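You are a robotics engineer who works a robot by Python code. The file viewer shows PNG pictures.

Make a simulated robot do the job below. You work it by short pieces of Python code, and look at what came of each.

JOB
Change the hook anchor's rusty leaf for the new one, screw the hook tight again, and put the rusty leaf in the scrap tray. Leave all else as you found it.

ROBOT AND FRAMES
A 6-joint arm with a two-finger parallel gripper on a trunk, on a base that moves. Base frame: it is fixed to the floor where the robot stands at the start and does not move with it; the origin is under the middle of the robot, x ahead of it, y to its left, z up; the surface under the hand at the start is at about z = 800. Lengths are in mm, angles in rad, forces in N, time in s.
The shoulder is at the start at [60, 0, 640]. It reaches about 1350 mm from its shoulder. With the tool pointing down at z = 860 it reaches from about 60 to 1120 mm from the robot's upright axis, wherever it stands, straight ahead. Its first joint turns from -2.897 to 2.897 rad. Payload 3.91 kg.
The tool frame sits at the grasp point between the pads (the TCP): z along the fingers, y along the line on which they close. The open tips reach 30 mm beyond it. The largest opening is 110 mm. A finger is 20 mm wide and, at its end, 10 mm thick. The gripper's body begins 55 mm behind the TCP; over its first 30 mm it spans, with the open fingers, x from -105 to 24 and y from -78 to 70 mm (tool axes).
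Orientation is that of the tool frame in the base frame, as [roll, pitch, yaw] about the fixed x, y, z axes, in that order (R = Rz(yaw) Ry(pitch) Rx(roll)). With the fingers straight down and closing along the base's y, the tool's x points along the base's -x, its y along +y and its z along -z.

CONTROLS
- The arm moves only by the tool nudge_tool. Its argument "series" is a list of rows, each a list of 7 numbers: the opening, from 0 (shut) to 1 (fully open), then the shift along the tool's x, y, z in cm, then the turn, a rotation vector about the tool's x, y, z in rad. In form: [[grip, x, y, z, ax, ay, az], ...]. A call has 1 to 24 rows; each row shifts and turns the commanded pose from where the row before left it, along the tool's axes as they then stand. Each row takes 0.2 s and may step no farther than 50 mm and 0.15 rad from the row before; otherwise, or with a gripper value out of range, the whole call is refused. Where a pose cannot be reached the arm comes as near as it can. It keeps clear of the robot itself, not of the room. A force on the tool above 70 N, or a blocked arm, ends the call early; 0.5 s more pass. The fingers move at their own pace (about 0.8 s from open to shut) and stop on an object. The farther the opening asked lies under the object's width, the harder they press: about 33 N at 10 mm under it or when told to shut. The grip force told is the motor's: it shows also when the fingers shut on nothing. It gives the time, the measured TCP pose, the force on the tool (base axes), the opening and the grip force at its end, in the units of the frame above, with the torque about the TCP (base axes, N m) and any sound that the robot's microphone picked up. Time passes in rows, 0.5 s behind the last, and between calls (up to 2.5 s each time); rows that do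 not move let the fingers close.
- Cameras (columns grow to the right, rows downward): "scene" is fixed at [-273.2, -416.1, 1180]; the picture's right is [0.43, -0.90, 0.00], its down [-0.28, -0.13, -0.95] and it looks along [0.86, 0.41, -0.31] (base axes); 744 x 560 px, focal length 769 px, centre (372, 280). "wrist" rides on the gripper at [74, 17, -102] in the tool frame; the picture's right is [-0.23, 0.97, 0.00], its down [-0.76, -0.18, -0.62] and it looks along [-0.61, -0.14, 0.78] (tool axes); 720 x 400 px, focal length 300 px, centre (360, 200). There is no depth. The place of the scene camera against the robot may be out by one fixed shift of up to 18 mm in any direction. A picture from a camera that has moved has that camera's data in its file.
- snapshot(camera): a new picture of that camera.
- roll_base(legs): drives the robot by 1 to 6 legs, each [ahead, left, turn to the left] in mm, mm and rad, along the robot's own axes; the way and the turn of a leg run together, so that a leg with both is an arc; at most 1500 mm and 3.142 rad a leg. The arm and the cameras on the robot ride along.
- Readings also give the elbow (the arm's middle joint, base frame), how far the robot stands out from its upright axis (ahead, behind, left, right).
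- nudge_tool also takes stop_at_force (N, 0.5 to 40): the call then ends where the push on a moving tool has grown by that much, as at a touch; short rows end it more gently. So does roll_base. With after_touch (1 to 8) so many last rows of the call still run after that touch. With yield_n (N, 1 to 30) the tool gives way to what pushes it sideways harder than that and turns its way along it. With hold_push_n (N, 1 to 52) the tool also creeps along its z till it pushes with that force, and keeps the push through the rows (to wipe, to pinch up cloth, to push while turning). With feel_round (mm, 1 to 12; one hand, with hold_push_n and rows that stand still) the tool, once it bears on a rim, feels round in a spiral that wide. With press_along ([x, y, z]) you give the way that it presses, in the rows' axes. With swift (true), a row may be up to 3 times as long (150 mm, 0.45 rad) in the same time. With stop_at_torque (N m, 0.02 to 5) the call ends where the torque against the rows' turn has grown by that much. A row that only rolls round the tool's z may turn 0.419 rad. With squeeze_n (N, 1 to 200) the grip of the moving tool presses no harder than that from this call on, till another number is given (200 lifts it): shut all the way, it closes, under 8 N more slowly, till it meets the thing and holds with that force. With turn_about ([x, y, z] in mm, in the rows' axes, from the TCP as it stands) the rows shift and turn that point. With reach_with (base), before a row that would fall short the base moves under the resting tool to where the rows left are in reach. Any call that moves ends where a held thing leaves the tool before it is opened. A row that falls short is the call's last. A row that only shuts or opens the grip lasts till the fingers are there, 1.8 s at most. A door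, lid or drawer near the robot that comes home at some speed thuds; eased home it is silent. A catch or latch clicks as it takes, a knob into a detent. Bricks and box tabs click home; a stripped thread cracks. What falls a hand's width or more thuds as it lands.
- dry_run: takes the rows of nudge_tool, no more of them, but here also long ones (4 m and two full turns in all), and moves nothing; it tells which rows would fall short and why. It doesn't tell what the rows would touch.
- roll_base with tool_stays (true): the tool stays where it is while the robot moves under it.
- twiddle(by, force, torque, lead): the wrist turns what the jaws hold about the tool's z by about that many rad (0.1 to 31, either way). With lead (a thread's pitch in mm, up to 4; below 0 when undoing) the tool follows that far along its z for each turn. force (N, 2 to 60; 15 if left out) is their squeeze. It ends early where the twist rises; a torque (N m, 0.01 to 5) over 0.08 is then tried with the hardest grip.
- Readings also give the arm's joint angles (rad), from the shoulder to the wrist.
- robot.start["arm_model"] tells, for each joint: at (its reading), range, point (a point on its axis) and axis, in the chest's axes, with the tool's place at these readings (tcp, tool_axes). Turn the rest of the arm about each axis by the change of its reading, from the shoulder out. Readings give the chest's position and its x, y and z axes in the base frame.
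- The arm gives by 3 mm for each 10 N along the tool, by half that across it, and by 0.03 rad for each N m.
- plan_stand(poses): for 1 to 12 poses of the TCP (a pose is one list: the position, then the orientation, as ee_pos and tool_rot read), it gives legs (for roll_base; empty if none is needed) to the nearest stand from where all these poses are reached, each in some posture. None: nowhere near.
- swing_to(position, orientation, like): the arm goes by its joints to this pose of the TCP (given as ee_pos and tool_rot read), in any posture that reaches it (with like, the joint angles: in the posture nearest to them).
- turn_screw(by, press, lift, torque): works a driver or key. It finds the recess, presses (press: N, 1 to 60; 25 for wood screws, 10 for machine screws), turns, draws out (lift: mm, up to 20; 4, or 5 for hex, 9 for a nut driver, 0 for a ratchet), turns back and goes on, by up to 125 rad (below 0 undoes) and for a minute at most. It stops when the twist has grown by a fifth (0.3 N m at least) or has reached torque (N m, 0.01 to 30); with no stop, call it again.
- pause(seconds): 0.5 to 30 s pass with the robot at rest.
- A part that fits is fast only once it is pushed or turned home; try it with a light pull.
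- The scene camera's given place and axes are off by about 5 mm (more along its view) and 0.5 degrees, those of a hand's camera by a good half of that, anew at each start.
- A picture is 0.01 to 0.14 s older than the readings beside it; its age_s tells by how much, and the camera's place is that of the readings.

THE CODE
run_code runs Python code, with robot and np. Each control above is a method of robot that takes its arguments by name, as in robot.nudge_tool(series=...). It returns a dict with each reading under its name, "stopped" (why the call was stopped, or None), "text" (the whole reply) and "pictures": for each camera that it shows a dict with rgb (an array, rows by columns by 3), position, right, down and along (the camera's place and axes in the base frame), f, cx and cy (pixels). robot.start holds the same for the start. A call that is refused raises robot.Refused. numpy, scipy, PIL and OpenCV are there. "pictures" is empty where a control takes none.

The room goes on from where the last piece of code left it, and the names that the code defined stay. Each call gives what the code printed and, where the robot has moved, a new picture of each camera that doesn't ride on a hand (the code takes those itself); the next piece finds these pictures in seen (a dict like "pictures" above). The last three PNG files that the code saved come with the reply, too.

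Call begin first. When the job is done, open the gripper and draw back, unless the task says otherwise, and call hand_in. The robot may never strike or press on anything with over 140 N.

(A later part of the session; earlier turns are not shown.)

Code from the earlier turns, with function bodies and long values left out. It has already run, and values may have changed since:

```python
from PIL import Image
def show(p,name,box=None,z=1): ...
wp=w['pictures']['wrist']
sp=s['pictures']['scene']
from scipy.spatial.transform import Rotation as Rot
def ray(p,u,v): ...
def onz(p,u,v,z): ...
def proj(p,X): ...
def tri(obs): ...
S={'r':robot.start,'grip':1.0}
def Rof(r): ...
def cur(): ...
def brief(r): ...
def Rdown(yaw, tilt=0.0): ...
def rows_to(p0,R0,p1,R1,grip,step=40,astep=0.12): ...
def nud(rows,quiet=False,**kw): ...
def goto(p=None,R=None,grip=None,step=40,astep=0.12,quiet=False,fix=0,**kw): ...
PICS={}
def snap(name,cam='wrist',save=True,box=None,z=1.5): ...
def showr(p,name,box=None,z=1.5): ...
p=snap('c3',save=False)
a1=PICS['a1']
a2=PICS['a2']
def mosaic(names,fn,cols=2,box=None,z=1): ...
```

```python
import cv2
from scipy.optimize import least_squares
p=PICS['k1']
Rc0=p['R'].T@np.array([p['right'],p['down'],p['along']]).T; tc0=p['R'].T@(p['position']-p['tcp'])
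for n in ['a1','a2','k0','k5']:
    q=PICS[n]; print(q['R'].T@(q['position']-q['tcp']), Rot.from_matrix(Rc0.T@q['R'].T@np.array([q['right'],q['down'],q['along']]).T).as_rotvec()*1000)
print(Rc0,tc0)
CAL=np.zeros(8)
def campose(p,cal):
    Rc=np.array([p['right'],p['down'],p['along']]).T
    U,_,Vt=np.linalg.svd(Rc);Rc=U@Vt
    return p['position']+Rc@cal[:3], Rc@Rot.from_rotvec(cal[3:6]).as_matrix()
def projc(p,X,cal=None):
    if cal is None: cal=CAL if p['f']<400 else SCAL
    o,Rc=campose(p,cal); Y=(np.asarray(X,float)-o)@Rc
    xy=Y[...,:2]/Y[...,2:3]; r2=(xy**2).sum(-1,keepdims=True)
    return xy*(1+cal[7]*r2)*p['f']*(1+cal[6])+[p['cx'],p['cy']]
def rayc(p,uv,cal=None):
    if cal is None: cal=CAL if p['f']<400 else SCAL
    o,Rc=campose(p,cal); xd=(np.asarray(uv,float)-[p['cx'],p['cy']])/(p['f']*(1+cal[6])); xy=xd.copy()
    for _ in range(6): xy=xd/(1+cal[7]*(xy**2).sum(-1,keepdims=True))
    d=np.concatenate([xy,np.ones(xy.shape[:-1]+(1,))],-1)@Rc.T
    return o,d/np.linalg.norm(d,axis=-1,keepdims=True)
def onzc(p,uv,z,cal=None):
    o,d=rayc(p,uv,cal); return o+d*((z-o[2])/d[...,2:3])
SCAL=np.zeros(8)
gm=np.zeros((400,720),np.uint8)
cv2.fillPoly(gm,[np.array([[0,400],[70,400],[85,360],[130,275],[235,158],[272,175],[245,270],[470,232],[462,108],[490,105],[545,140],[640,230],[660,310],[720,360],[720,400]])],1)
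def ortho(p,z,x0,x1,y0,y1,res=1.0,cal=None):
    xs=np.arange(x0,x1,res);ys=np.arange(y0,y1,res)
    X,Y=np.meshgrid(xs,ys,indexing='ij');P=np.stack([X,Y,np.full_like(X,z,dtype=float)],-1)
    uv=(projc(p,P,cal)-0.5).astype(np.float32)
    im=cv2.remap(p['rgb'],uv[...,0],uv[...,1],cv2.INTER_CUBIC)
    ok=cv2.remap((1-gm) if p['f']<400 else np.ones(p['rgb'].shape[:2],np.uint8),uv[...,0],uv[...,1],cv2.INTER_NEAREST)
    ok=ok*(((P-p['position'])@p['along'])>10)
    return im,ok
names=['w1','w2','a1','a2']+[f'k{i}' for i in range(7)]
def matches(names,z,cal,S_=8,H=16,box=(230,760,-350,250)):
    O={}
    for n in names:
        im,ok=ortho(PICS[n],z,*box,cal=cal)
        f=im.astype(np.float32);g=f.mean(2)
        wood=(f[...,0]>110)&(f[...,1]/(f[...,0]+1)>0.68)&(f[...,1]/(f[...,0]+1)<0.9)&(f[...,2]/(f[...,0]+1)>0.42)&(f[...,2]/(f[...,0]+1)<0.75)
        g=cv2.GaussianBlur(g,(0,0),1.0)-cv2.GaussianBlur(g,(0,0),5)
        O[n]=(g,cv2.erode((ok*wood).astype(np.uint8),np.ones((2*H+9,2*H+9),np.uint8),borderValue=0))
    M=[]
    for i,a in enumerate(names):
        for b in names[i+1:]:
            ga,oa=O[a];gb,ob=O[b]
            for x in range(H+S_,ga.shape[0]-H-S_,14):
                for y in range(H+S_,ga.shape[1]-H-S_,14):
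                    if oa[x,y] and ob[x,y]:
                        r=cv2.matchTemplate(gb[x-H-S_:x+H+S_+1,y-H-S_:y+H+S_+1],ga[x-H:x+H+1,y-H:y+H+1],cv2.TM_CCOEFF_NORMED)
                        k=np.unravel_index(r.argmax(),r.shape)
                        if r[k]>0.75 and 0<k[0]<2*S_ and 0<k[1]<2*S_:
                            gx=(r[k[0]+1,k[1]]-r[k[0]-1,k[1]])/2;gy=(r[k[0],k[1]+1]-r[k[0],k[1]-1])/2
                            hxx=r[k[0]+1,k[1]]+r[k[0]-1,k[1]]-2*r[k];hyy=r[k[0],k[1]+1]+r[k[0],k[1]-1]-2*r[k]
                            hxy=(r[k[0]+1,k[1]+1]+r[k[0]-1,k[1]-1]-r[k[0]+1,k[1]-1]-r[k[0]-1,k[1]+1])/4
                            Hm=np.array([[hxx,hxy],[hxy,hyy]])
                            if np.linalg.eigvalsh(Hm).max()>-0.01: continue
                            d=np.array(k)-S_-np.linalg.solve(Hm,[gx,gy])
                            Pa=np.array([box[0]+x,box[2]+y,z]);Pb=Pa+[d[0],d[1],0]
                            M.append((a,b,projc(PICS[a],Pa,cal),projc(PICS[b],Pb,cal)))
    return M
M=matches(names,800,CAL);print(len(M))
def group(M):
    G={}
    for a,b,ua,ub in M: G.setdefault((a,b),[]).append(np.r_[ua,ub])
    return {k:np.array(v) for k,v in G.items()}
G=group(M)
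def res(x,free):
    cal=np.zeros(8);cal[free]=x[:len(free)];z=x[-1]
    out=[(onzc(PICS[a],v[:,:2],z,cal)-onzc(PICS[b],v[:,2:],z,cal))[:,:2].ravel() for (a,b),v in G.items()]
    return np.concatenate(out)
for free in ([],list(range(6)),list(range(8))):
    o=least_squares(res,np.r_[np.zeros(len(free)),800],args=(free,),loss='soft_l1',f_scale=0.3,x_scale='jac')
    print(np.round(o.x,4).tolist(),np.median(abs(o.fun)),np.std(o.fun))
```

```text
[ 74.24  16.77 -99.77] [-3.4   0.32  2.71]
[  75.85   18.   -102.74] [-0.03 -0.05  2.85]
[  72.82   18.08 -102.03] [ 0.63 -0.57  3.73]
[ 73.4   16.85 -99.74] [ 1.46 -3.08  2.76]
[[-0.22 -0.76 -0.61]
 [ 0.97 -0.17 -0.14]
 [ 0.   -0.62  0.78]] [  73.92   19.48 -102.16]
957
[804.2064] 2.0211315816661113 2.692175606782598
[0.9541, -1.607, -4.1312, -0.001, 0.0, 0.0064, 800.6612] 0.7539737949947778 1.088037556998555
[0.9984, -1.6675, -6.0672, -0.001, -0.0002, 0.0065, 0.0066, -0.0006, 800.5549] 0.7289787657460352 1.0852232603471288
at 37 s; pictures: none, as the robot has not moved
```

```python
tcN=np.array([74,17,-102.])
Rs=[PICS[n]['R'].T@np.array([PICS[n]['right'],PICS[n]['down'],PICS[n]['along']]).T for n in names]
RcN=Rot.from_matrix(Rs).mean().as_matrix()
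ts=np.array([PICS[n]['R'].T@(PICS[n]['position']-PICS[n]['tcp']) for n in names]);print(ts.mean(0),ts.std(0));tcN=ts.mean(0)
print(np.array([Rot.from_matrix(RcN.T@r).as_rotvec()*1000 for r in Rs]).std(0))
def viatcp(p):
    q=dict(p);Rc=p['R']@RcN;q['position']=p['tcp']+p['R']@tcN;q['right'],q['down'],q['along']=Rc.T;return q
cal1=np.zeros(8);cal1[:6]=[0.95,-1.6,-4.1,-0.001,0,0.0064]
M=matches(names,800.6,cal1,S_=5);G=group(M);print(len(M))
P2={n:viatcp(PICS[n]) for n in names}
def res(x,free,PP):
    cal=np.zeros(8);cal[free]=x[:len(free)];z=x[-1]
    out=[(onzc(PP[a],v[:,:2],z,cal)-onzc(PP[b],v[:,2:],z,cal))[:,:2].ravel() for (a,b),v in G.items()]
    return np.concatenate(out)
for PP in (PICS,P2):
    free=list(range(6))
    o=least_squares(res,np.r_[np.zeros(len(free)),800],args=(free,PP),loss='soft_l1',f_scale=0.3,x_scale='jac')
    print(np.round(o.x,4).tolist(),np.median(abs(o.fun)),np.std(o.fun))
# free per-picture poses
def perturb(p,d):
    q=dict(p);Rc=Rot.from_rotvec(d[3:]/1000).as_matrix()@np.array([p['right'],p['down'],p['along']]).T
    q['position']=p['position']+d[:3];q['right'],q['down'],q['along']=Rc.T;return q
def res2(x):
    cal=np.r_[x[:3],x[3:6]/1000,x[6]/1000,x[7]/1000];z=x[8];D=x[9:].reshape(-1,6)
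    PP={n:perturb(PICS[n],D[i]) for i,n in enumerate(names)}
    out=[(onzc(PP[a],v[:,:2],z,cal)-onzc(PP[b],v[:,2:],z,cal))[:,:2].ravel()/0.25 for (a,b),v in G.items()]
    return np.concatenate(out+[(D/[1,1,1,2,2,2]).ravel()])
o=least_squares(res2,np.r_[np.zeros(8),800,np.zeros(6*len(names))],loss='soft_l1',f_scale=1.5)
print(o.x[:9],np.median(abs(o.fun))*0.25)
D=o.x[9:].reshape(-1,6)
for i,n in enumerate(names):
    Ra=np.array([P2[n][k] for k in('right','down','along')]).T;Rb=np.array([PICS[n][k] for k in('right','down','along')]).T
    print(n,D[i],'| tcp-derived minus given',P2[n]['position']-PICS[n]['position'],Rot.from_matrix(Ra@Rb.T).as_rotvec()*1000)
```

```text
[  74.07   17.21 -101.74] [0.89 1.27 1.05]
[1.27 1.26 1.19]
1198
[0.2504, -1.0637, -4.1518, 0.0011, 0.0022, 0.0068, 800.4785] 0.732329799203967 1.1373875876427937
[1.4116, -0.392, -5.6568, -0.0027, -0.0038, 0.0092, 803.4631] 0.8416701558225839 1.2194105072907688
[  0.66  -3.2   -0.51   0.57   1.58   3.57   1.17   0.51 799.65] 0.04638039104779068
w1 [-0.48 -1.26 -0.72  0.06  1.63  0.41] | tcp-derived minus given [ 1.1  -0.76 -0.37] [0.33 0.4  1.38]
w2 [-0.58  0.87 -0.78  3.28  0.02  1.4 ] | tcp-derived minus given [-0.58  0.5  -0.23] [-0.27 -1.17  1.81]
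a1 [ 0.18  1.21  1.05  0.2  -0.41 -0.03] | tcp-derived minus given [0.17 0.43 1.97] [-0.45  3.61 -1.  ]
a2 [ 0.05 -0.41 -0.61  0.52 -0.4  -0.95] | tcp-derived minus given [ 2.02 -0.79 -0.34] [-0.73  0.27 -0.99]
k0 [-0.73 -0.29  0.05 -0.28 -1.49  1.07] | tcp-derived minus given [-0.25 -1.5  -0.3 ] [-0.67 -1.18  0.33]
k1 [ 1.01 -0.84 -1.07  0.73  0.12 -1.22] | tcp-derived minus given [ 2.27 -0.09 -0.43] [ 0.13  0.66 -2.94]
k2 [-0.15 -0.23  0.1  -0.29 -1.2  -0.5 ] | tcp-derived minus given [ 0.83 -0.73 -0.5 ] [-1.53  1.58  0.24]
k3 [ 0.74  1.25  0.33 -1.88 -0.56 -1.55] | tcp-derived minus given [1.11 0.4  0.37] [-0.45  0.61 -1.15]
k4 [ 1.22 -0.09  0.43 -0.67 -1.07  0.73] | tcp-derived minus given [1.44 1.27 0.  ] [-0.39 -0.9   0.55]
k5 [ 0.05  0.28  1.3   0.05  0.63 -0.09] | tcp-derived minus given [0.37 0.66 2.  ] [-1.76 -0.95  1.13]
k6 [-1.16 -0.23  0.04 -0.57  0.03  0.76] | tcp-derived minus given [ 1.72 -1.61 -1.54] [1.07 1.64 0.35]
at 37 s; pictures: none, as the robot has not moved
```

```python
def res3(x):
    cal=np.r_[x[:3],x[3:6]/1000,0,0];z=x[6];D=x[7:].reshape(-1,6)
    PP={n:perturb(PICS[n],D[i]) for i,n in enumerate(names)}
    out=[(onzc(PP[a],v[:,:2],z,cal)-onzc(PP[b],v[:,2:],z,cal))[:,:2].ravel()/0.15 for (a,b),v in G.items()]
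    pr=[]
    for i,n in enumerate(names):
        Ra=np.array([P2[n][k] for k in('right','down','along')]).T;Rb=np.array([PICS[n][k] for k in('right','down','along')]).T
        d2=np.r_[P2[n]['position']-PICS[n]['position'],Rot.from_matrix(Ra@Rb.T).as_rotvec()*1000]
        pr+= [D[i]/[.8,.8,.8,1,1,1],(D[i]-d2)/[.8,.8,.8,1,1,1]]
    return np.concatenate(out+pr)
o=least_squares(res3,np.r_[np.zeros(6),800,np.zeros(6*len(names))],loss='soft_l1',f_scale=2)
print(o.x[:7],np.median(abs(o.fun))*0.15); D=o.x[7:].reshape(-1,6);print(D.std(0))
CALW=np.r_[o.x[:3],o.x[3:6]/1000,0,0];ZT=o.x[6]
def applycal(p,cal):
    q=dict(p);q['position'],Rc=campose(p,cal);q['right'],q['down'],q['along']=Rc.T;return q
CAL=np.zeros(8)
KF={n:applycal(perturb(PICS[n],D[i]),CALW) for i,n in enumerate(names)}
TC=tcN+RcN@CALW[:3]; RC=RcN@Rot.from_rotvec(CALW[3:6]).as_matrix()
print(TC,RC)
BOX=(200,800,-450,300)
def hp(p,res=1.0):
    im,ok=ortho(p,ZT,*BOX,res=res)
    f=im.astype(np.float32);g=np.log(f.mean(2)+10)
    fb=cv2.GaussianBlur(f,(0,0),1.0)
    wood=(fb[...,0]>70)&(fb[...,1]/(fb[...,0]+1)>0.68)&(fb[...,1]/(fb[...,0]+1)<0.9)&(fb[...,2]/(fb[...,0]+1)>0.42)&(fb[...,2]/(fb[...,0]+1)<0.76)
    m=(ok*wood).astype(np.uint8)
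    m=cv2.morphologyEx(m,cv2.MORPH_CLOSE,np.ones((3,3),np.uint8))
    m=cv2.erode(m,np.ones((5,5),np.uint8),borderValue=0).astype(np.float32)
    g=(cv2.GaussianBlur(g*m,(0,0),0.8)/(cv2.GaussianBlur(m,(0,0),0.8)+1e-4)-cv2.GaussianBlur(g*m,(0,0),4)/(cv2.GaussianBlur(m,(0,0),4)+1e-4))*m
    return g,m
def buildmap():
    global MAP,MAPOK
    xs=np.arange(BOX[0],BOX[1]);ys=np.arange(BOX[2],BOX[3]);X,Y=np.meshgrid(xs,ys,indexing='ij')
    A=0;W=0
    for n,p in KF.items():
        g,m=hp(p);o=p['position'];d=np.sqrt((X-o[0])**2+(Y-o[1])**2+(ZT-o[2])**2)
        w=m*(300/d)**6
        A=A+g*w;W=W+w
    MAP=(A/(W+1e-9)).astype(np.float32);MAPOK=(W>0.02).astype(np.uint8)
    # bench edge: keep only the top
    edge=(X-(278+0.285*(Y+50)))>12
    MAPOK*=edge.astype(np.uint8)
buildmap()
Image.fromarray(np.clip(128+MAP*MAPOK*1500-(1-MAPOK)*60,0,255).astype(np.uint8)[::-1,::-1]).resize((1500,1200)).save('map.png')
```

```text
[  0.92  -1.29  -2.34   0.53   0.12   4.92 802.17] 0.047537083408812464
[0.71 0.82 0.74 1.05 0.7  0.85]
[  76.26   18.67 -102.77] [[-0.23 -0.76 -0.61]
 [ 0.97 -0.18 -0.14]
 [-0.   -0.62  0.78]]
at 37 s; pictures: map.png
```

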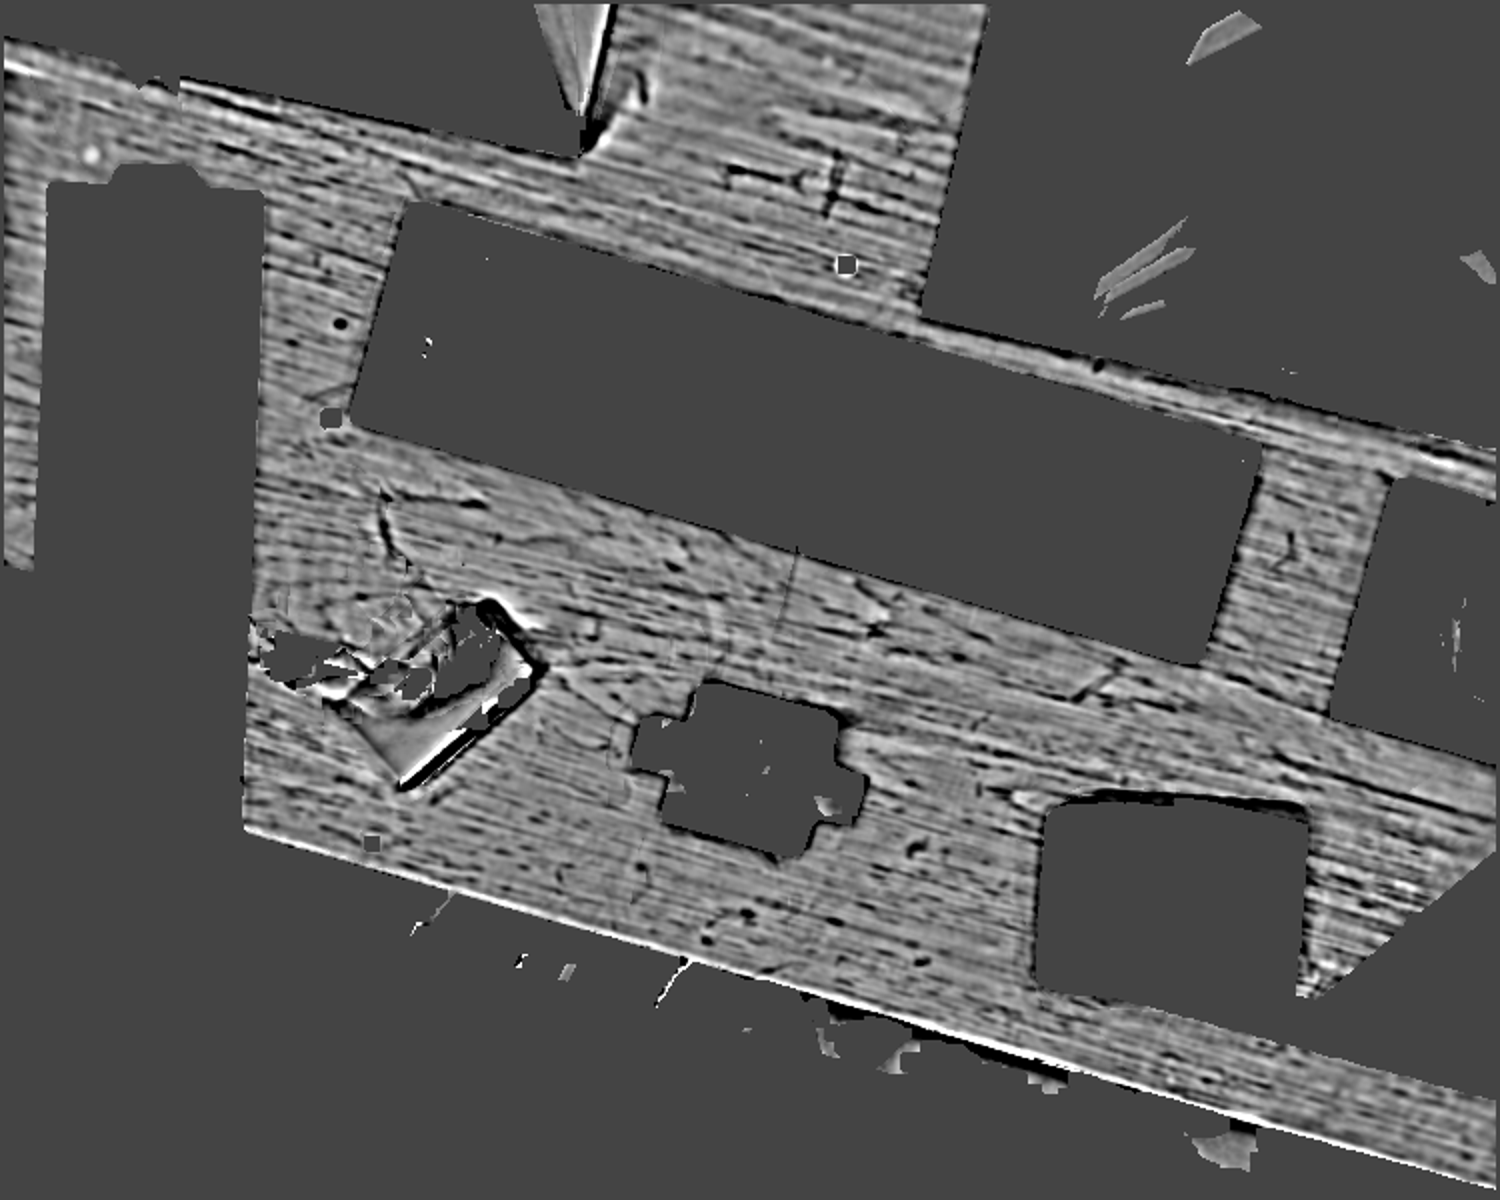

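```python
def maskmap():
    global MAPOK
    xs=np.arange(BOX[0],BOX[1]);ys=np.arange(BOX[2],BOX[3]);X,Y=np.meshgrid(xs,ys,indexing='ij')
    MAPOK*=((X-(278+0.27*(Y+50)))>42).astype(np.uint8)
    MAPOK*=(~((X>398)&(X<508)&(Y>20)&(Y<180))).astype(np.uint8)
    MAPOK*=(~((X>715)&(Y>0)&(Y<60))).astype(np.uint8)
maskmap()
def camR(p): return np.array([p['right'],p['down'],p['along']]).T
def localize(p0,H=11,verbose=False):
    p=applycal(p0,CALW);prior=p
    for it,S_ in enumerate((6,3)):
        g,m=hp(p)
        okk=cv2.blur((m*MAPOK).astype(np.float32),(2*H+1,2*H+1))
        g=g*MAPOK
        Xs=[];UV=[];Ws=[]
        o=p['position']
        for x in range(H+S_,g.shape[0]-H-S_,9):
            for y in range(H+S_,g.shape[1]-H-S_,9):
                if okk[x,y]>0.93:
                    r=cv2.matchTemplate(MAP[x-H-S_:x+H+S_+1,y-H-S_:y+H+S_+1],g[x-H:x+H+1,y-H:y+H+1],cv2.TM_CCOEFF_NORMED)
                    k=np.unravel_index(r.argmax(),r.shape)
                    if r[k]>0.65 and 0<k[0]<2*S_ and 0<k[1]<2*S_:
                        gx=(r[k[0]+1,k[1]]-r[k[0]-1,k[1]])/2;gy=(r[k[0],k[1]+1]-r[k[0],k[1]-1])/2
                        hxx=r[k[0]+1,k[1]]+r[k[0]-1,k[1]]-2*r[k];hyy=r[k[0],k[1]+1]+r[k[0],k[1]-1]-2*r[k]
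                        hxy=(r[k[0]+1,k[1]+1]+r[k[0]-1,k[1]-1]-r[k[0]+1,k[1]-1]-r[k[0]-1,k[1]+1])/4
                        Hm=-np.array([[hxx,hxy],[hxy,hyy]])
                        if np.linalg.eigvalsh(Hm).min()<0.01: continue
                        d=np.array(k)-S_+np.linalg.solve(Hm,[gx,gy])
                        Pa=np.array([BOX[0]+x,BOX[2]+y,ZT]);Xs.append(Pa+[d[0],d[1],0]);UV.append(projc(p,Pa))
                        Ws.append(np.linalg.cholesky(Hm/(1.03-r[k])).T*min(1,250/np.linalg.norm(Pa-o)))
        if len(Xs)<8:
            p['nm']=len(Xs);p['err']=9;break
        Xs=np.array(Xs);UV=np.array(UV);Ws=np.array(Ws)
        def f(d):
            e=(onzc(perturb(prior,d),UV,ZT)-Xs)[:,:2]
            return np.r_[np.einsum('nij,nj->ni',Ws,e).ravel()/0.25,d/[1,1,1,1.5,1.5,1.5]]
        s=least_squares(f,np.zeros(6),loss='cauchy',f_scale=1.5)
        p=perturb(prior,s.x);p['nm']=len(Xs);p['err']=np.median(abs((onzc(p,UV,ZT)-Xs)[:,:2]));p['dd']=s.x
    p['Rt']=camR(p)@RC.T;p['Pt']=p['position']-p['Rt']@TC
    return p
def rv(Ra,Rb): return Rot.from_matrix(Ra@Rb.T).as_rotvec()*1000
L={}
def look(name,save=False,box=None,z=1.5,quiet=False):
    p=snap(name,save=False);q=localize(p);L[name]=q
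    if not quiet: print(name,'n',q['nm'],'err %.2f'%q['err'],'tool',q['Pt'],'cmd-err',q['Pt']-CMD['p'],rv(q['Rt'],CMD['R']))
    if save: show(q,name+'.png',box,z)
    return q
CMD={}
CMD['p'],CMD['R']=cur()
def send(rows,quiet=True,**kw):
    r=nud(rows,quiet=quiet,**kw)
    for w in rows:
        CMD['p']=CMD['p']+CMD['R']@np.array(w[1:4])*10;CMD['R']=CMD['R']@Rot.from_rotvec(w[4:7]).as_matrix()
    if r['stopped']:
        CMD['p'],CMD['R']=cur()
        if quiet: brief(r)
    return r
def mv(p=None,R=None,grip=None,step=40,astep=0.12,quiet=True,settle=1,**kw):
    p=CMD['p'] if p is None else np.array(p,float);R=CMD['R'] if R is None else R
    g=S['grip'] if grip is None else grip
    rows=rows_to(CMD['p'],CMD['R'],p,R,g,step,astep)+[[float(g),0,0,0,0,0,0]]*settle
    while rows:
        r=send(rows[:24],**kw);rows=rows[24:]
        if r['stopped']: break
    if not quiet and not r['stopped']: brief(r)
    return r
look('t0')
mv([400,-75,1000],Rdown(-1.2));look('t1')
mv([400,-75,1000],Rdown(0));look('t2')
mv(grip=0.6,settle=3);look('t3');print(S['r']['gripper_width'])
mv([401,-75,1000],grip=0.3,settle=3);look('t4');print(S['r']['gripper_width'])
mv([401,-74,1000],grip=0.15,settle=3);look('t5');print(S['r']['gripper_width'])
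mv([400,-75,1000],grip=0.0,settle=3);look('t6');print(S['r']['gripper_width'])
mosaic(['t2','t3','t4','t6'],'m.png',cols=2,box=(220,80,540,300),z=2.5)
```

```text
t0 n 315 err 0.03 tool [422.96 -56.89 989.19] cmd-err [-1.94  1.01  1.59] [-1.19 -0.73  0.21]
t1 n 548 err 0.04 tool [ 397.91  -75.18 1001.89] cmd-err [-2.09 -0.18  1.89] [-0.02  4.76  4.92]
t2 n 492 err 0.04 tool [ 397.94  -75.03 1001.87] cmd-err [-2.06 -0.03  1.87] [-3.89  1.8   4.85]
t3 n 436 err 0.04 tool [ 397.98  -75.01 1001.94] cmd-err [-2.02 -0.01  1.94] [-3.87  3.35 -0.61]
66.0
t4 n 431 err 0.04 tool [ 398.71  -75.19 1001.05] cmd-err [-2.29 -0.19  1.05] [ 0.03 -3.44 -0.52]
32.9
t5 n 444 err 0.04 tool [ 398.79  -73.41 1001.15] cmd-err [-2.21  0.59  1.15] [-0.06 -2.54 -0.53]
16.7
t6 n 474 err 0.04 tool [ 397.91  -74.26 1001.2 ] cmd-err [-2.09  0.74  1.2 ] [-0.1  -1.98 -0.66]
0.0
at 47 s; pictures: scene, m.png
```

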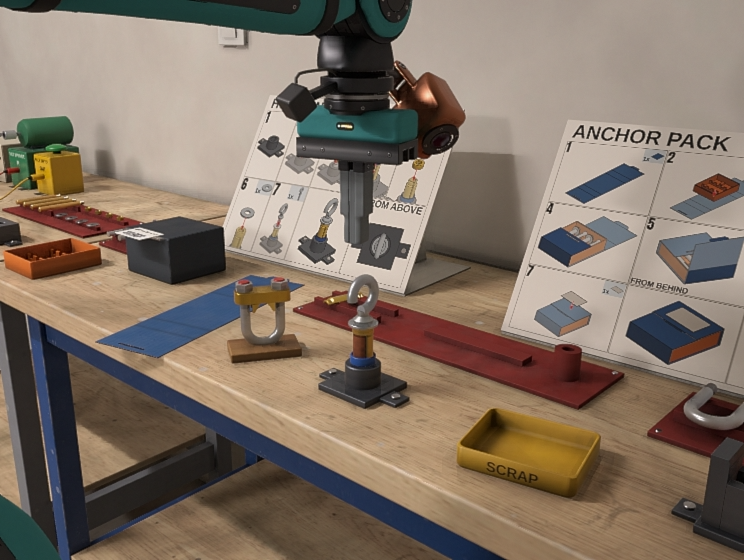

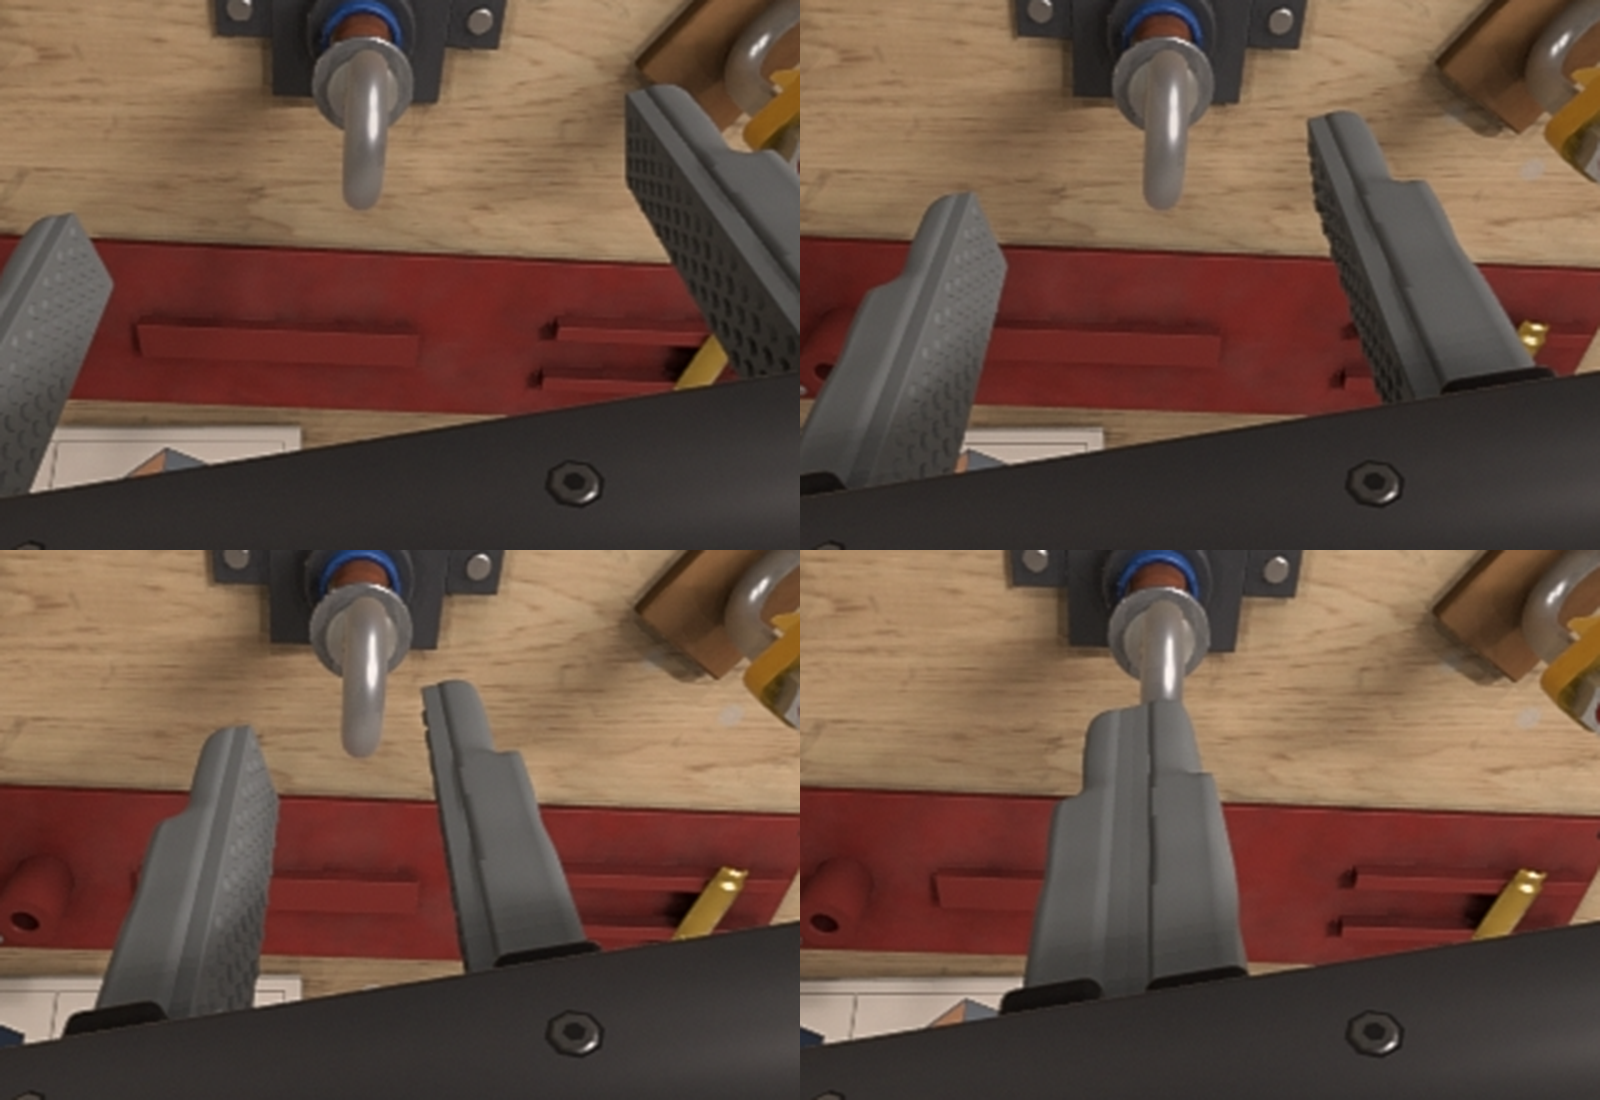

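```python
PT=dict(position=TC,right=RC[:,0],down=RC[:,1],along=RC[:,2],f=wp['f'],cx=360.,cy=200.)
def ony(u,v,y):
    o,d=ray(PT,u,v);return o+d*(y-o[1])/d[1]
def mm(u,v): return (u%800)/2.5+220,(v%550)/2.5+80
for (u,v,y) in [(73,213,-55),(113,286,-55),(626,95,55),(627,183,55),(972,192,-33),(1008,266,-33),(1308,120,33),(249,725,-16.45),(421,688,16.45)]:
    print(ony(*mm(u,v),y))
# corner by both fingers
print(tri([(dict(PT,position=TC-[0,y,0]),*mm(u,v)) for u,v,y in [(73,213,-55),(626,95,55),(972,192,-33),(1308,120,33),(249,725,-16.45),(421,688,16.45)]]))
print(tri([(dict(PT,position=TC-[0,y,0]),*mm(u,v)) for u,v,y in [(113,286,-55),(627,183,55),(1008,266,-33)]]))
from PIL import ImageDraw
def crop(p,X,half=60,z=6,draw=(),rot=False):
    c=projc(p,X);u0,v0=int(c[0]-half),int(c[1]-half)
    im=Image.fromarray(p['rgb']).crop((u0,v0,u0+2*half,v0+2*half)).resize((2*half*z,2*half*z),Image.BICUBIC)
    d=ImageDraw.Draw(im)
    for P,col in draw:
        uv=(projc(p,np.atleast_2d(P))-[u0,v0])*z
        if len(uv)==1: d.ellipse([*(uv[0]-2),*(uv[0]+2)],fill=col)
        else:
            for a in uv: d.ellipse([*(a-0.8),*(a+0.8)],fill=col)
    if rot: im=im.rotate(180)
    d=ImageDraw.Draw(im);d.text((2,2),f'{u0},{v0} z{z}',fill='white')
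    return im
def tile(ims,fn,cols=3):
    w=max(i.width for i in ims);h=max(i.height for i in ims);rows=(len(ims)+cols-1)//cols
    M=Image.new('RGB',(w*min(cols,len(ims)),h*rows))
    for i,im in enumerate(ims): M.paste(im,((i%cols)*w,(i//cols)*h))
    M.save(fn)
def circ(c,r,z,n=48,a0=0,a1=2*np.pi):
    a=np.linspace(a0,a1,n);return np.stack([c[0]+r*np.cos(a),c[1]+r*np.sin(a),np.full(n,z,float)],-1)
tile([crop(KF[n],[414,-77,860],half=65,z=4) for n in ['k0','k1','k2','k4','k5','k6']],'m.png')
```

```text
[  9.96 -55.    28.66]
[ -9.43 -55.    28.69]
[10.65 55.   26.74]
[-7.9  55.   26.54]
[ 10.43 -33.    27.55]
[ -9.57 -33.    29.33]
[13.56 33.   21.17]
[ 11.33 -16.45  25.93]
[-30.11  16.45 107.98]
(array([10.64,  0.38, 27.11]), [array([-0.8 ,  0.35]), array([ 0.62, -0.5 ]), array([ 0.4 , -0.06]), array([-0.68, -0.03]), array([ 1.44, -0.13]), array([-0.96,  0.34])])
(array([-8.88,  0.43, 28.05]), [array([ 0.02, -0.21]), array([ 0.02, -0.01]), array([-0.03,  0.22])])
at 47 s; pictures: m.png
```

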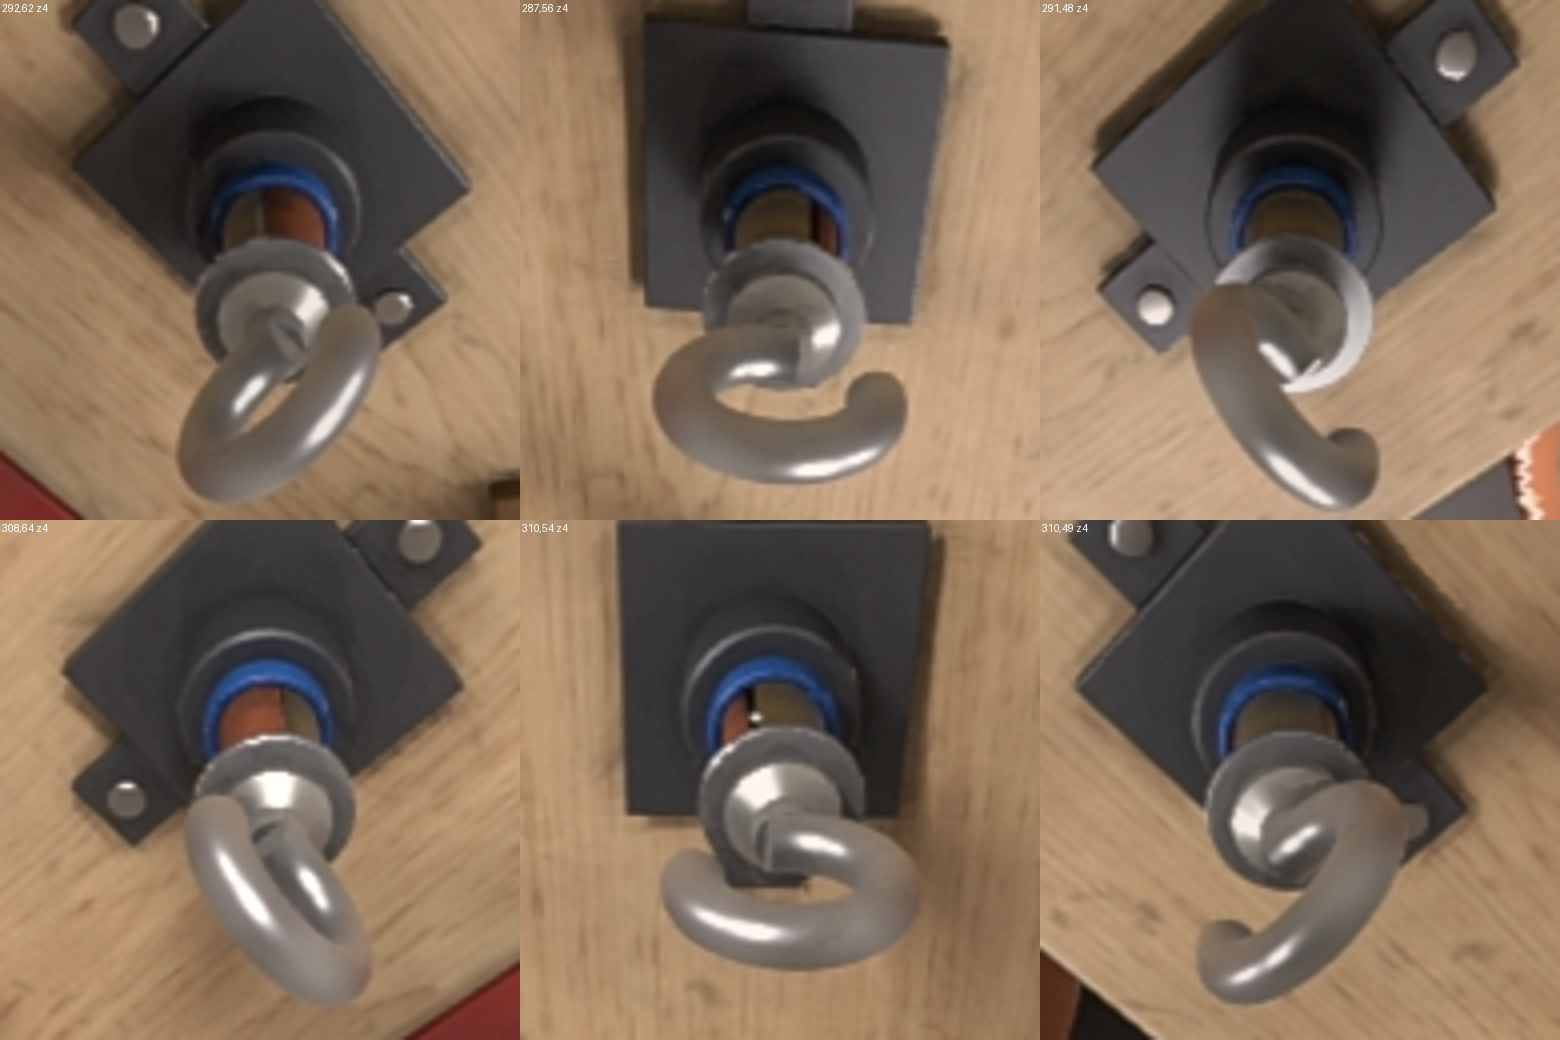

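```python
CAL=np.zeros(8)
o=least_squares(lambda x:res3(np.r_[x[:6],800.1,x[6:]]),np.zeros(6+6*len(names)),loss='soft_l1',f_scale=2)
D=o.x[6:].reshape(-1,6);CALW=np.r_[o.x[:3],o.x[3:6]/1000,0,0];ZT=800.1
KF={n:applycal(perturb(PICS[n],D[i]),CALW) for i,n in enumerate(names)}
TC=tcN+RcN@CALW[:3]; RC=RcN@Rot.from_rotvec(CALW[3:6]).as_matrix();print(TC,o.x[:6])
buildmap();maskmap()
for n in ['t1','t2','t3']:
    L[n]=localize(PICS[n]);print(L[n]['Pt'])
PT=dict(position=TC,right=RC[:,0],down=RC[:,1],along=RC[:,2],f=wp['f'],cx=360.,cy=200.)
print(tri([(dict(PT,position=TC-[0,y,0]),*mm(u,v)) for u,v,y in [(73,213,-55),(626,95,55),(972,192,-33),(1308,120,33),(249,725,-16.45),(421,688,16.45)]])[0])
print(tri([(dict(PT,position=TC-[0,y,0]),*mm(u,v)) for u,v,y in [(113,286,-55),(627,183,55),(1008,266,-33)]])[0])
# rectify CMD to the V frame
CMD['p']=CMD['p']+[-2.1,0.2,1.4]
mv([380,-70,990],Rdown(-0.27,-0.6),grip=1.0)
mv([385,-70,930],Rdown(-0.27,-0.6),quiet=False)
q=look('b1',save=True,z=2)
```

```text
[  76.33   18.67 -100.81] [ 0.9  -2.56 -0.85  0.53  0.22  4.8 ]
[ 397.96  -75.23 1001.89]
[ 398.06  -74.99 1001.87]
[ 398.06  -75.01 1001.93]
[10.71  0.39 29.06]
[-8.81  0.44 30.  ]
t 50.6 pos [383.1, -71.9, 930.4] rot [3.138, 0.599, 2.873] F [-0.5, 0.3, -1.2] T [-0.02, 0.02, -0.03] w 109.8 ff 0.0 stop None
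    joints allow a turn about the tool's z of: [2.793, -3.142]
b1 n 557 err 0.09 tool [383.38 -71.   931.87] cmd-err [-1.62 -1.    1.87] [2.71 0.66 2.58]
at 51 s; pictures: scene, b1.png
```

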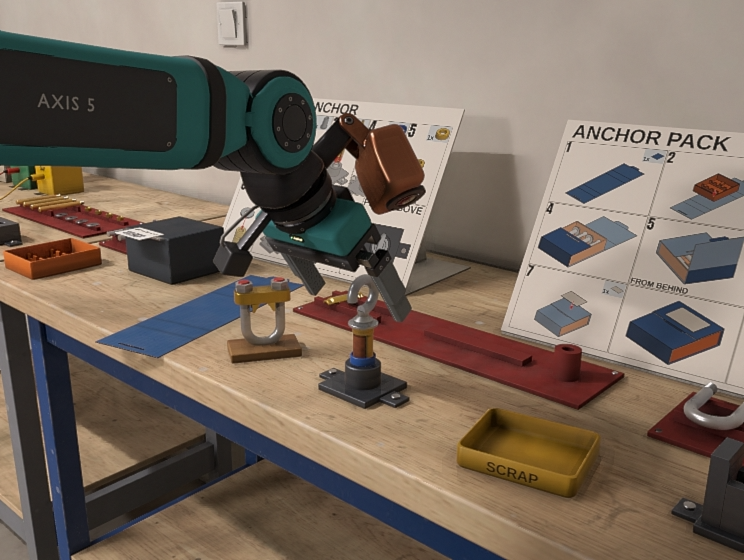

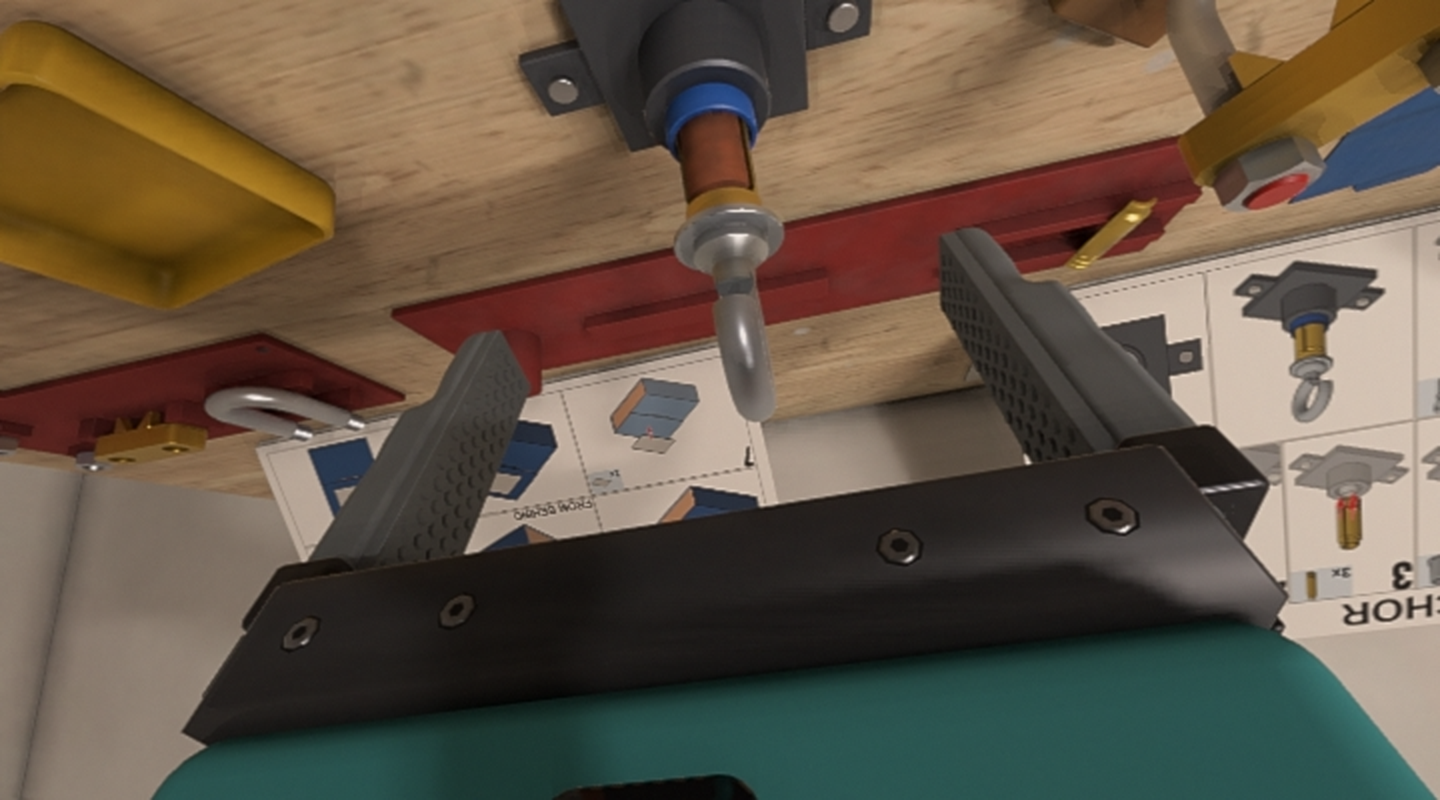

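```python
mv([400,-75,893],Rdown(-0.27,-0.6))
q=look('b2')
mv([400,-75,965],Rdown(-0.27,-0.6))
mv([410,-88,965],Rdown(1.0,-0.6))
mv([410,-88,895],Rdown(1.0,-0.6),quiet=False)
q=look('b3')
A=np.array([413.5,-77.])
tile([crop(L[n],[*A,870],half=130,z=3,rot=True) for n in ['b2','b3']],'m.png')
```

```text
b2 n 447 err 0.08 tool [399.13 -74.51 895.09] cmd-err [-0.87  0.49  2.09] [2.63 1.06 2.8 ]
t 56.5 pos [407.4, -86.0, 895.1] rot [-3.141, 0.6, -2.139] F [0.0, -0.3, 0.5] T [0.0, -0.01, 0.0] w 109.8 ff 0.0 stop None
    joints allow a turn about the tool's z of: [4.712, -1.222]
b3 n 304 err 0.07 tool [407.72 -86.91 896.63] cmd-err [-2.28  1.09  1.63] [5.25 0.57 0.72]
at 57 s; pictures: scene, m.png
```

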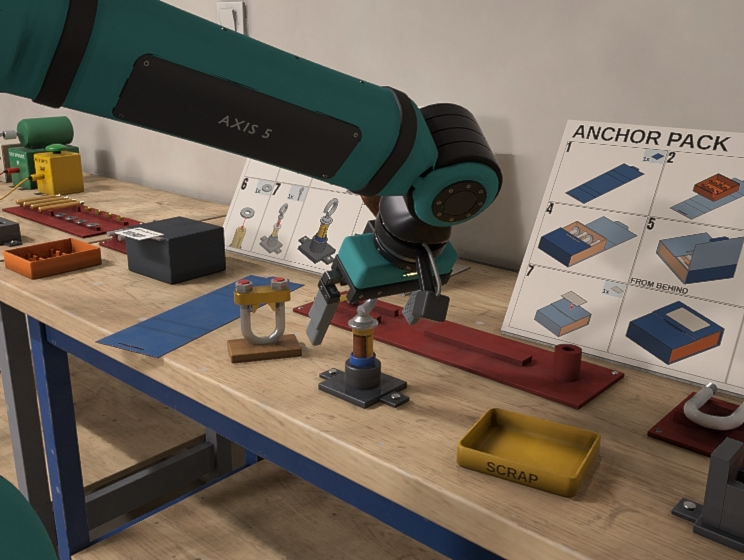

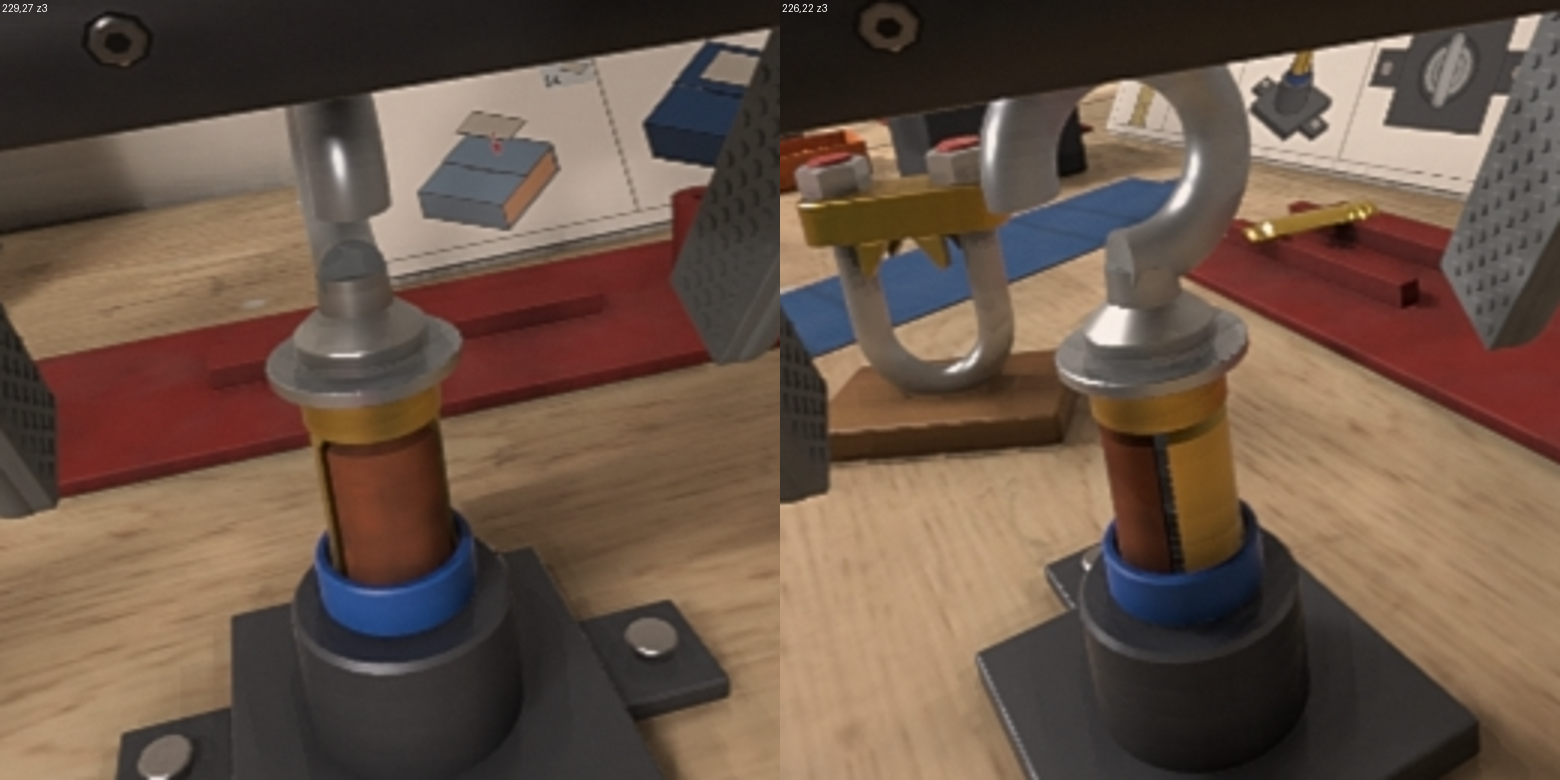

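```python
def planeview(p,O,ex,ey,xr,yr,s=8,grid=5,draw=(),lab=10,gain=1.0):
    O=np.array(O,float);ex=np.array(ex,float);ey=np.array(ey,float)
    xs=xr[0]+(np.arange(int((xr[1]-xr[0])*s))+0.5)/s;ys=yr[1]-(np.arange(int((yr[1]-yr[0])*s))+0.5)/s
    X,Y=np.meshgrid(xs,ys);P=O+X[...,None]*ex+Y[...,None]*ey
    uv=(projc(p,P)-0.5).astype(np.float32)
    a=cv2.remap(p['rgb'],uv[...,0],uv[...,1],cv2.INTER_CUBIC)
    if gain!=1: a=(255*(a/255.)**(1/gain)).astype(np.uint8)
    im=Image.fromarray(a);d=ImageDraw.Draw(im,'RGBA')
    if grid:
        for x in np.arange(np.ceil(xr[0]/grid)*grid,xr[1],grid):
            for y in np.arange(np.ceil(yr[0]/grid)*grid,yr[1],grid):
                u,v=(x-xr[0])*s,(yr[1]-y)*s;col=(0,255,255,200) if (x!=0) else (255,0,255,255)
                d.line([u-2,v,u+2,v],fill=col);d.line([u,v-2,u,v+2],fill=col)
        for x in np.arange(np.ceil(xr[0]/lab)*lab,xr[1],lab): d.text(((x-xr[0])*s-6,2),'%g'%x,fill='white')
        for y in np.arange(np.ceil(yr[0]/lab)*lab,yr[1],lab): d.text((2,(yr[1]-y)*s-5),'%g'%y,fill='white')
    n=np.cross(ex,ey);o=campose(p,CAL if p['f']<400 else SCAL)[0]
    for Q,col in draw:
        Q=np.atleast_2d(Q);dd=Q-o;Z=o+dd*(((O-o)@n)/(dd@n))[:,None]-O
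        for x,y in zip(Z@ex,Z@ey):
            u,v=(x-xr[0])*s,(yr[1]-y)*s;k=0.9 if len(Q)>1 else 2.5;d.ellipse([u-k,v-k,u+k,v+k],fill=col)
    return im
def side(p,c,zr=(815,935),w=28,s=8,**k):
    d=np.array([c[0]-p['position'][0],c[1]-p['position'][1],0]);d/=np.linalg.norm(d)
    ex=np.cross(d,[0,0,1]);print('view az %.1f'%np.degrees(np.arctan2(d[1],d[0])),'right',ex,'elev at 870 %.1f'%np.degrees(np.arctan2(p['position'][2]-870,np.linalg.norm(p['position'][:2]-c[:2]))))
    return planeview(p,[c[0],c[1],0],ex,[0,0,1],(-w,w),zr,s,**k)
def top(p,c,z,w=25,s=10,**k):
    # up = +x, right = -y
    return planeview(p,[c[0],c[1],z],[0,-1,0],[1,0,0],(-w,w),(-w,w),s,**k)
tile([side(L[n],A,s=9) for n in ['b1','b2','b3']],'m.png')
```

```text
view az -21.5 right [-0.37 -0.93  0.  ] elev at 870 34.0
view az -22.6 right [-0.38 -0.92  0.  ] elev at 870 25.8
view az 49.5 right [ 0.76 -0.65  0.  ] elev at 870 26.5
at 57 s; pictures: m.png
```

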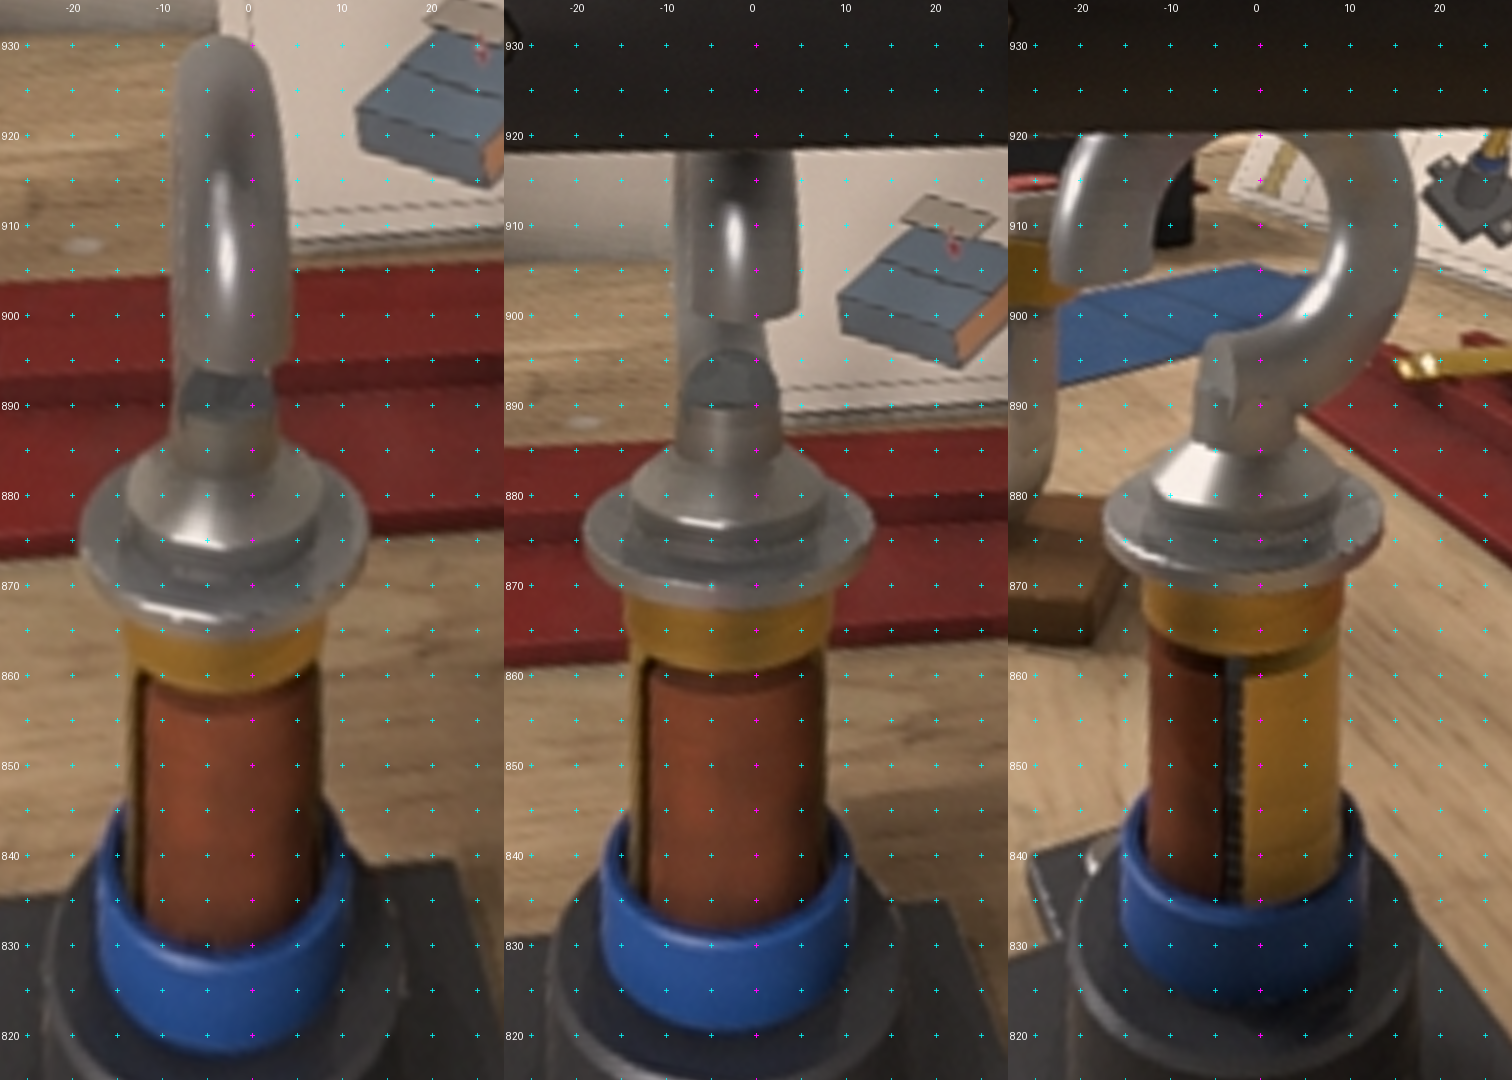

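```python
A=np.array([413.9,-73.8])
model=[(circ(A,19,832,60),'yellow'),(circ(A,13.6,832,50),'lime'),(circ(A,13.6,841,50),'lime'),(circ(A,11.2,867,40),'red'),(circ(A,16,878,60),'red'),(circ(A,10.5,881.5,40),'blue')]
tile([side(L[n],A,s=9,grid=0,draw=model,zr=(805,900)) for n in ['b1','b2','b3']],'m.png')
tile([top(KF[n],A,878,w=25,s=10,draw=model) for n in ['k0','k1','k2','k4','k5','k6']],'m2.png')
```

```text
view az -20.4 right [-0.35 -0.94  0.  ] elev at 870 34.2
view az -21.3 right [-0.36 -0.93  0.  ] elev at 870 25.9
view az 50.3 right [ 0.77 -0.64  0.  ] elev at 870 26.1
at 57 s; pictures: m.png, m2.png
```

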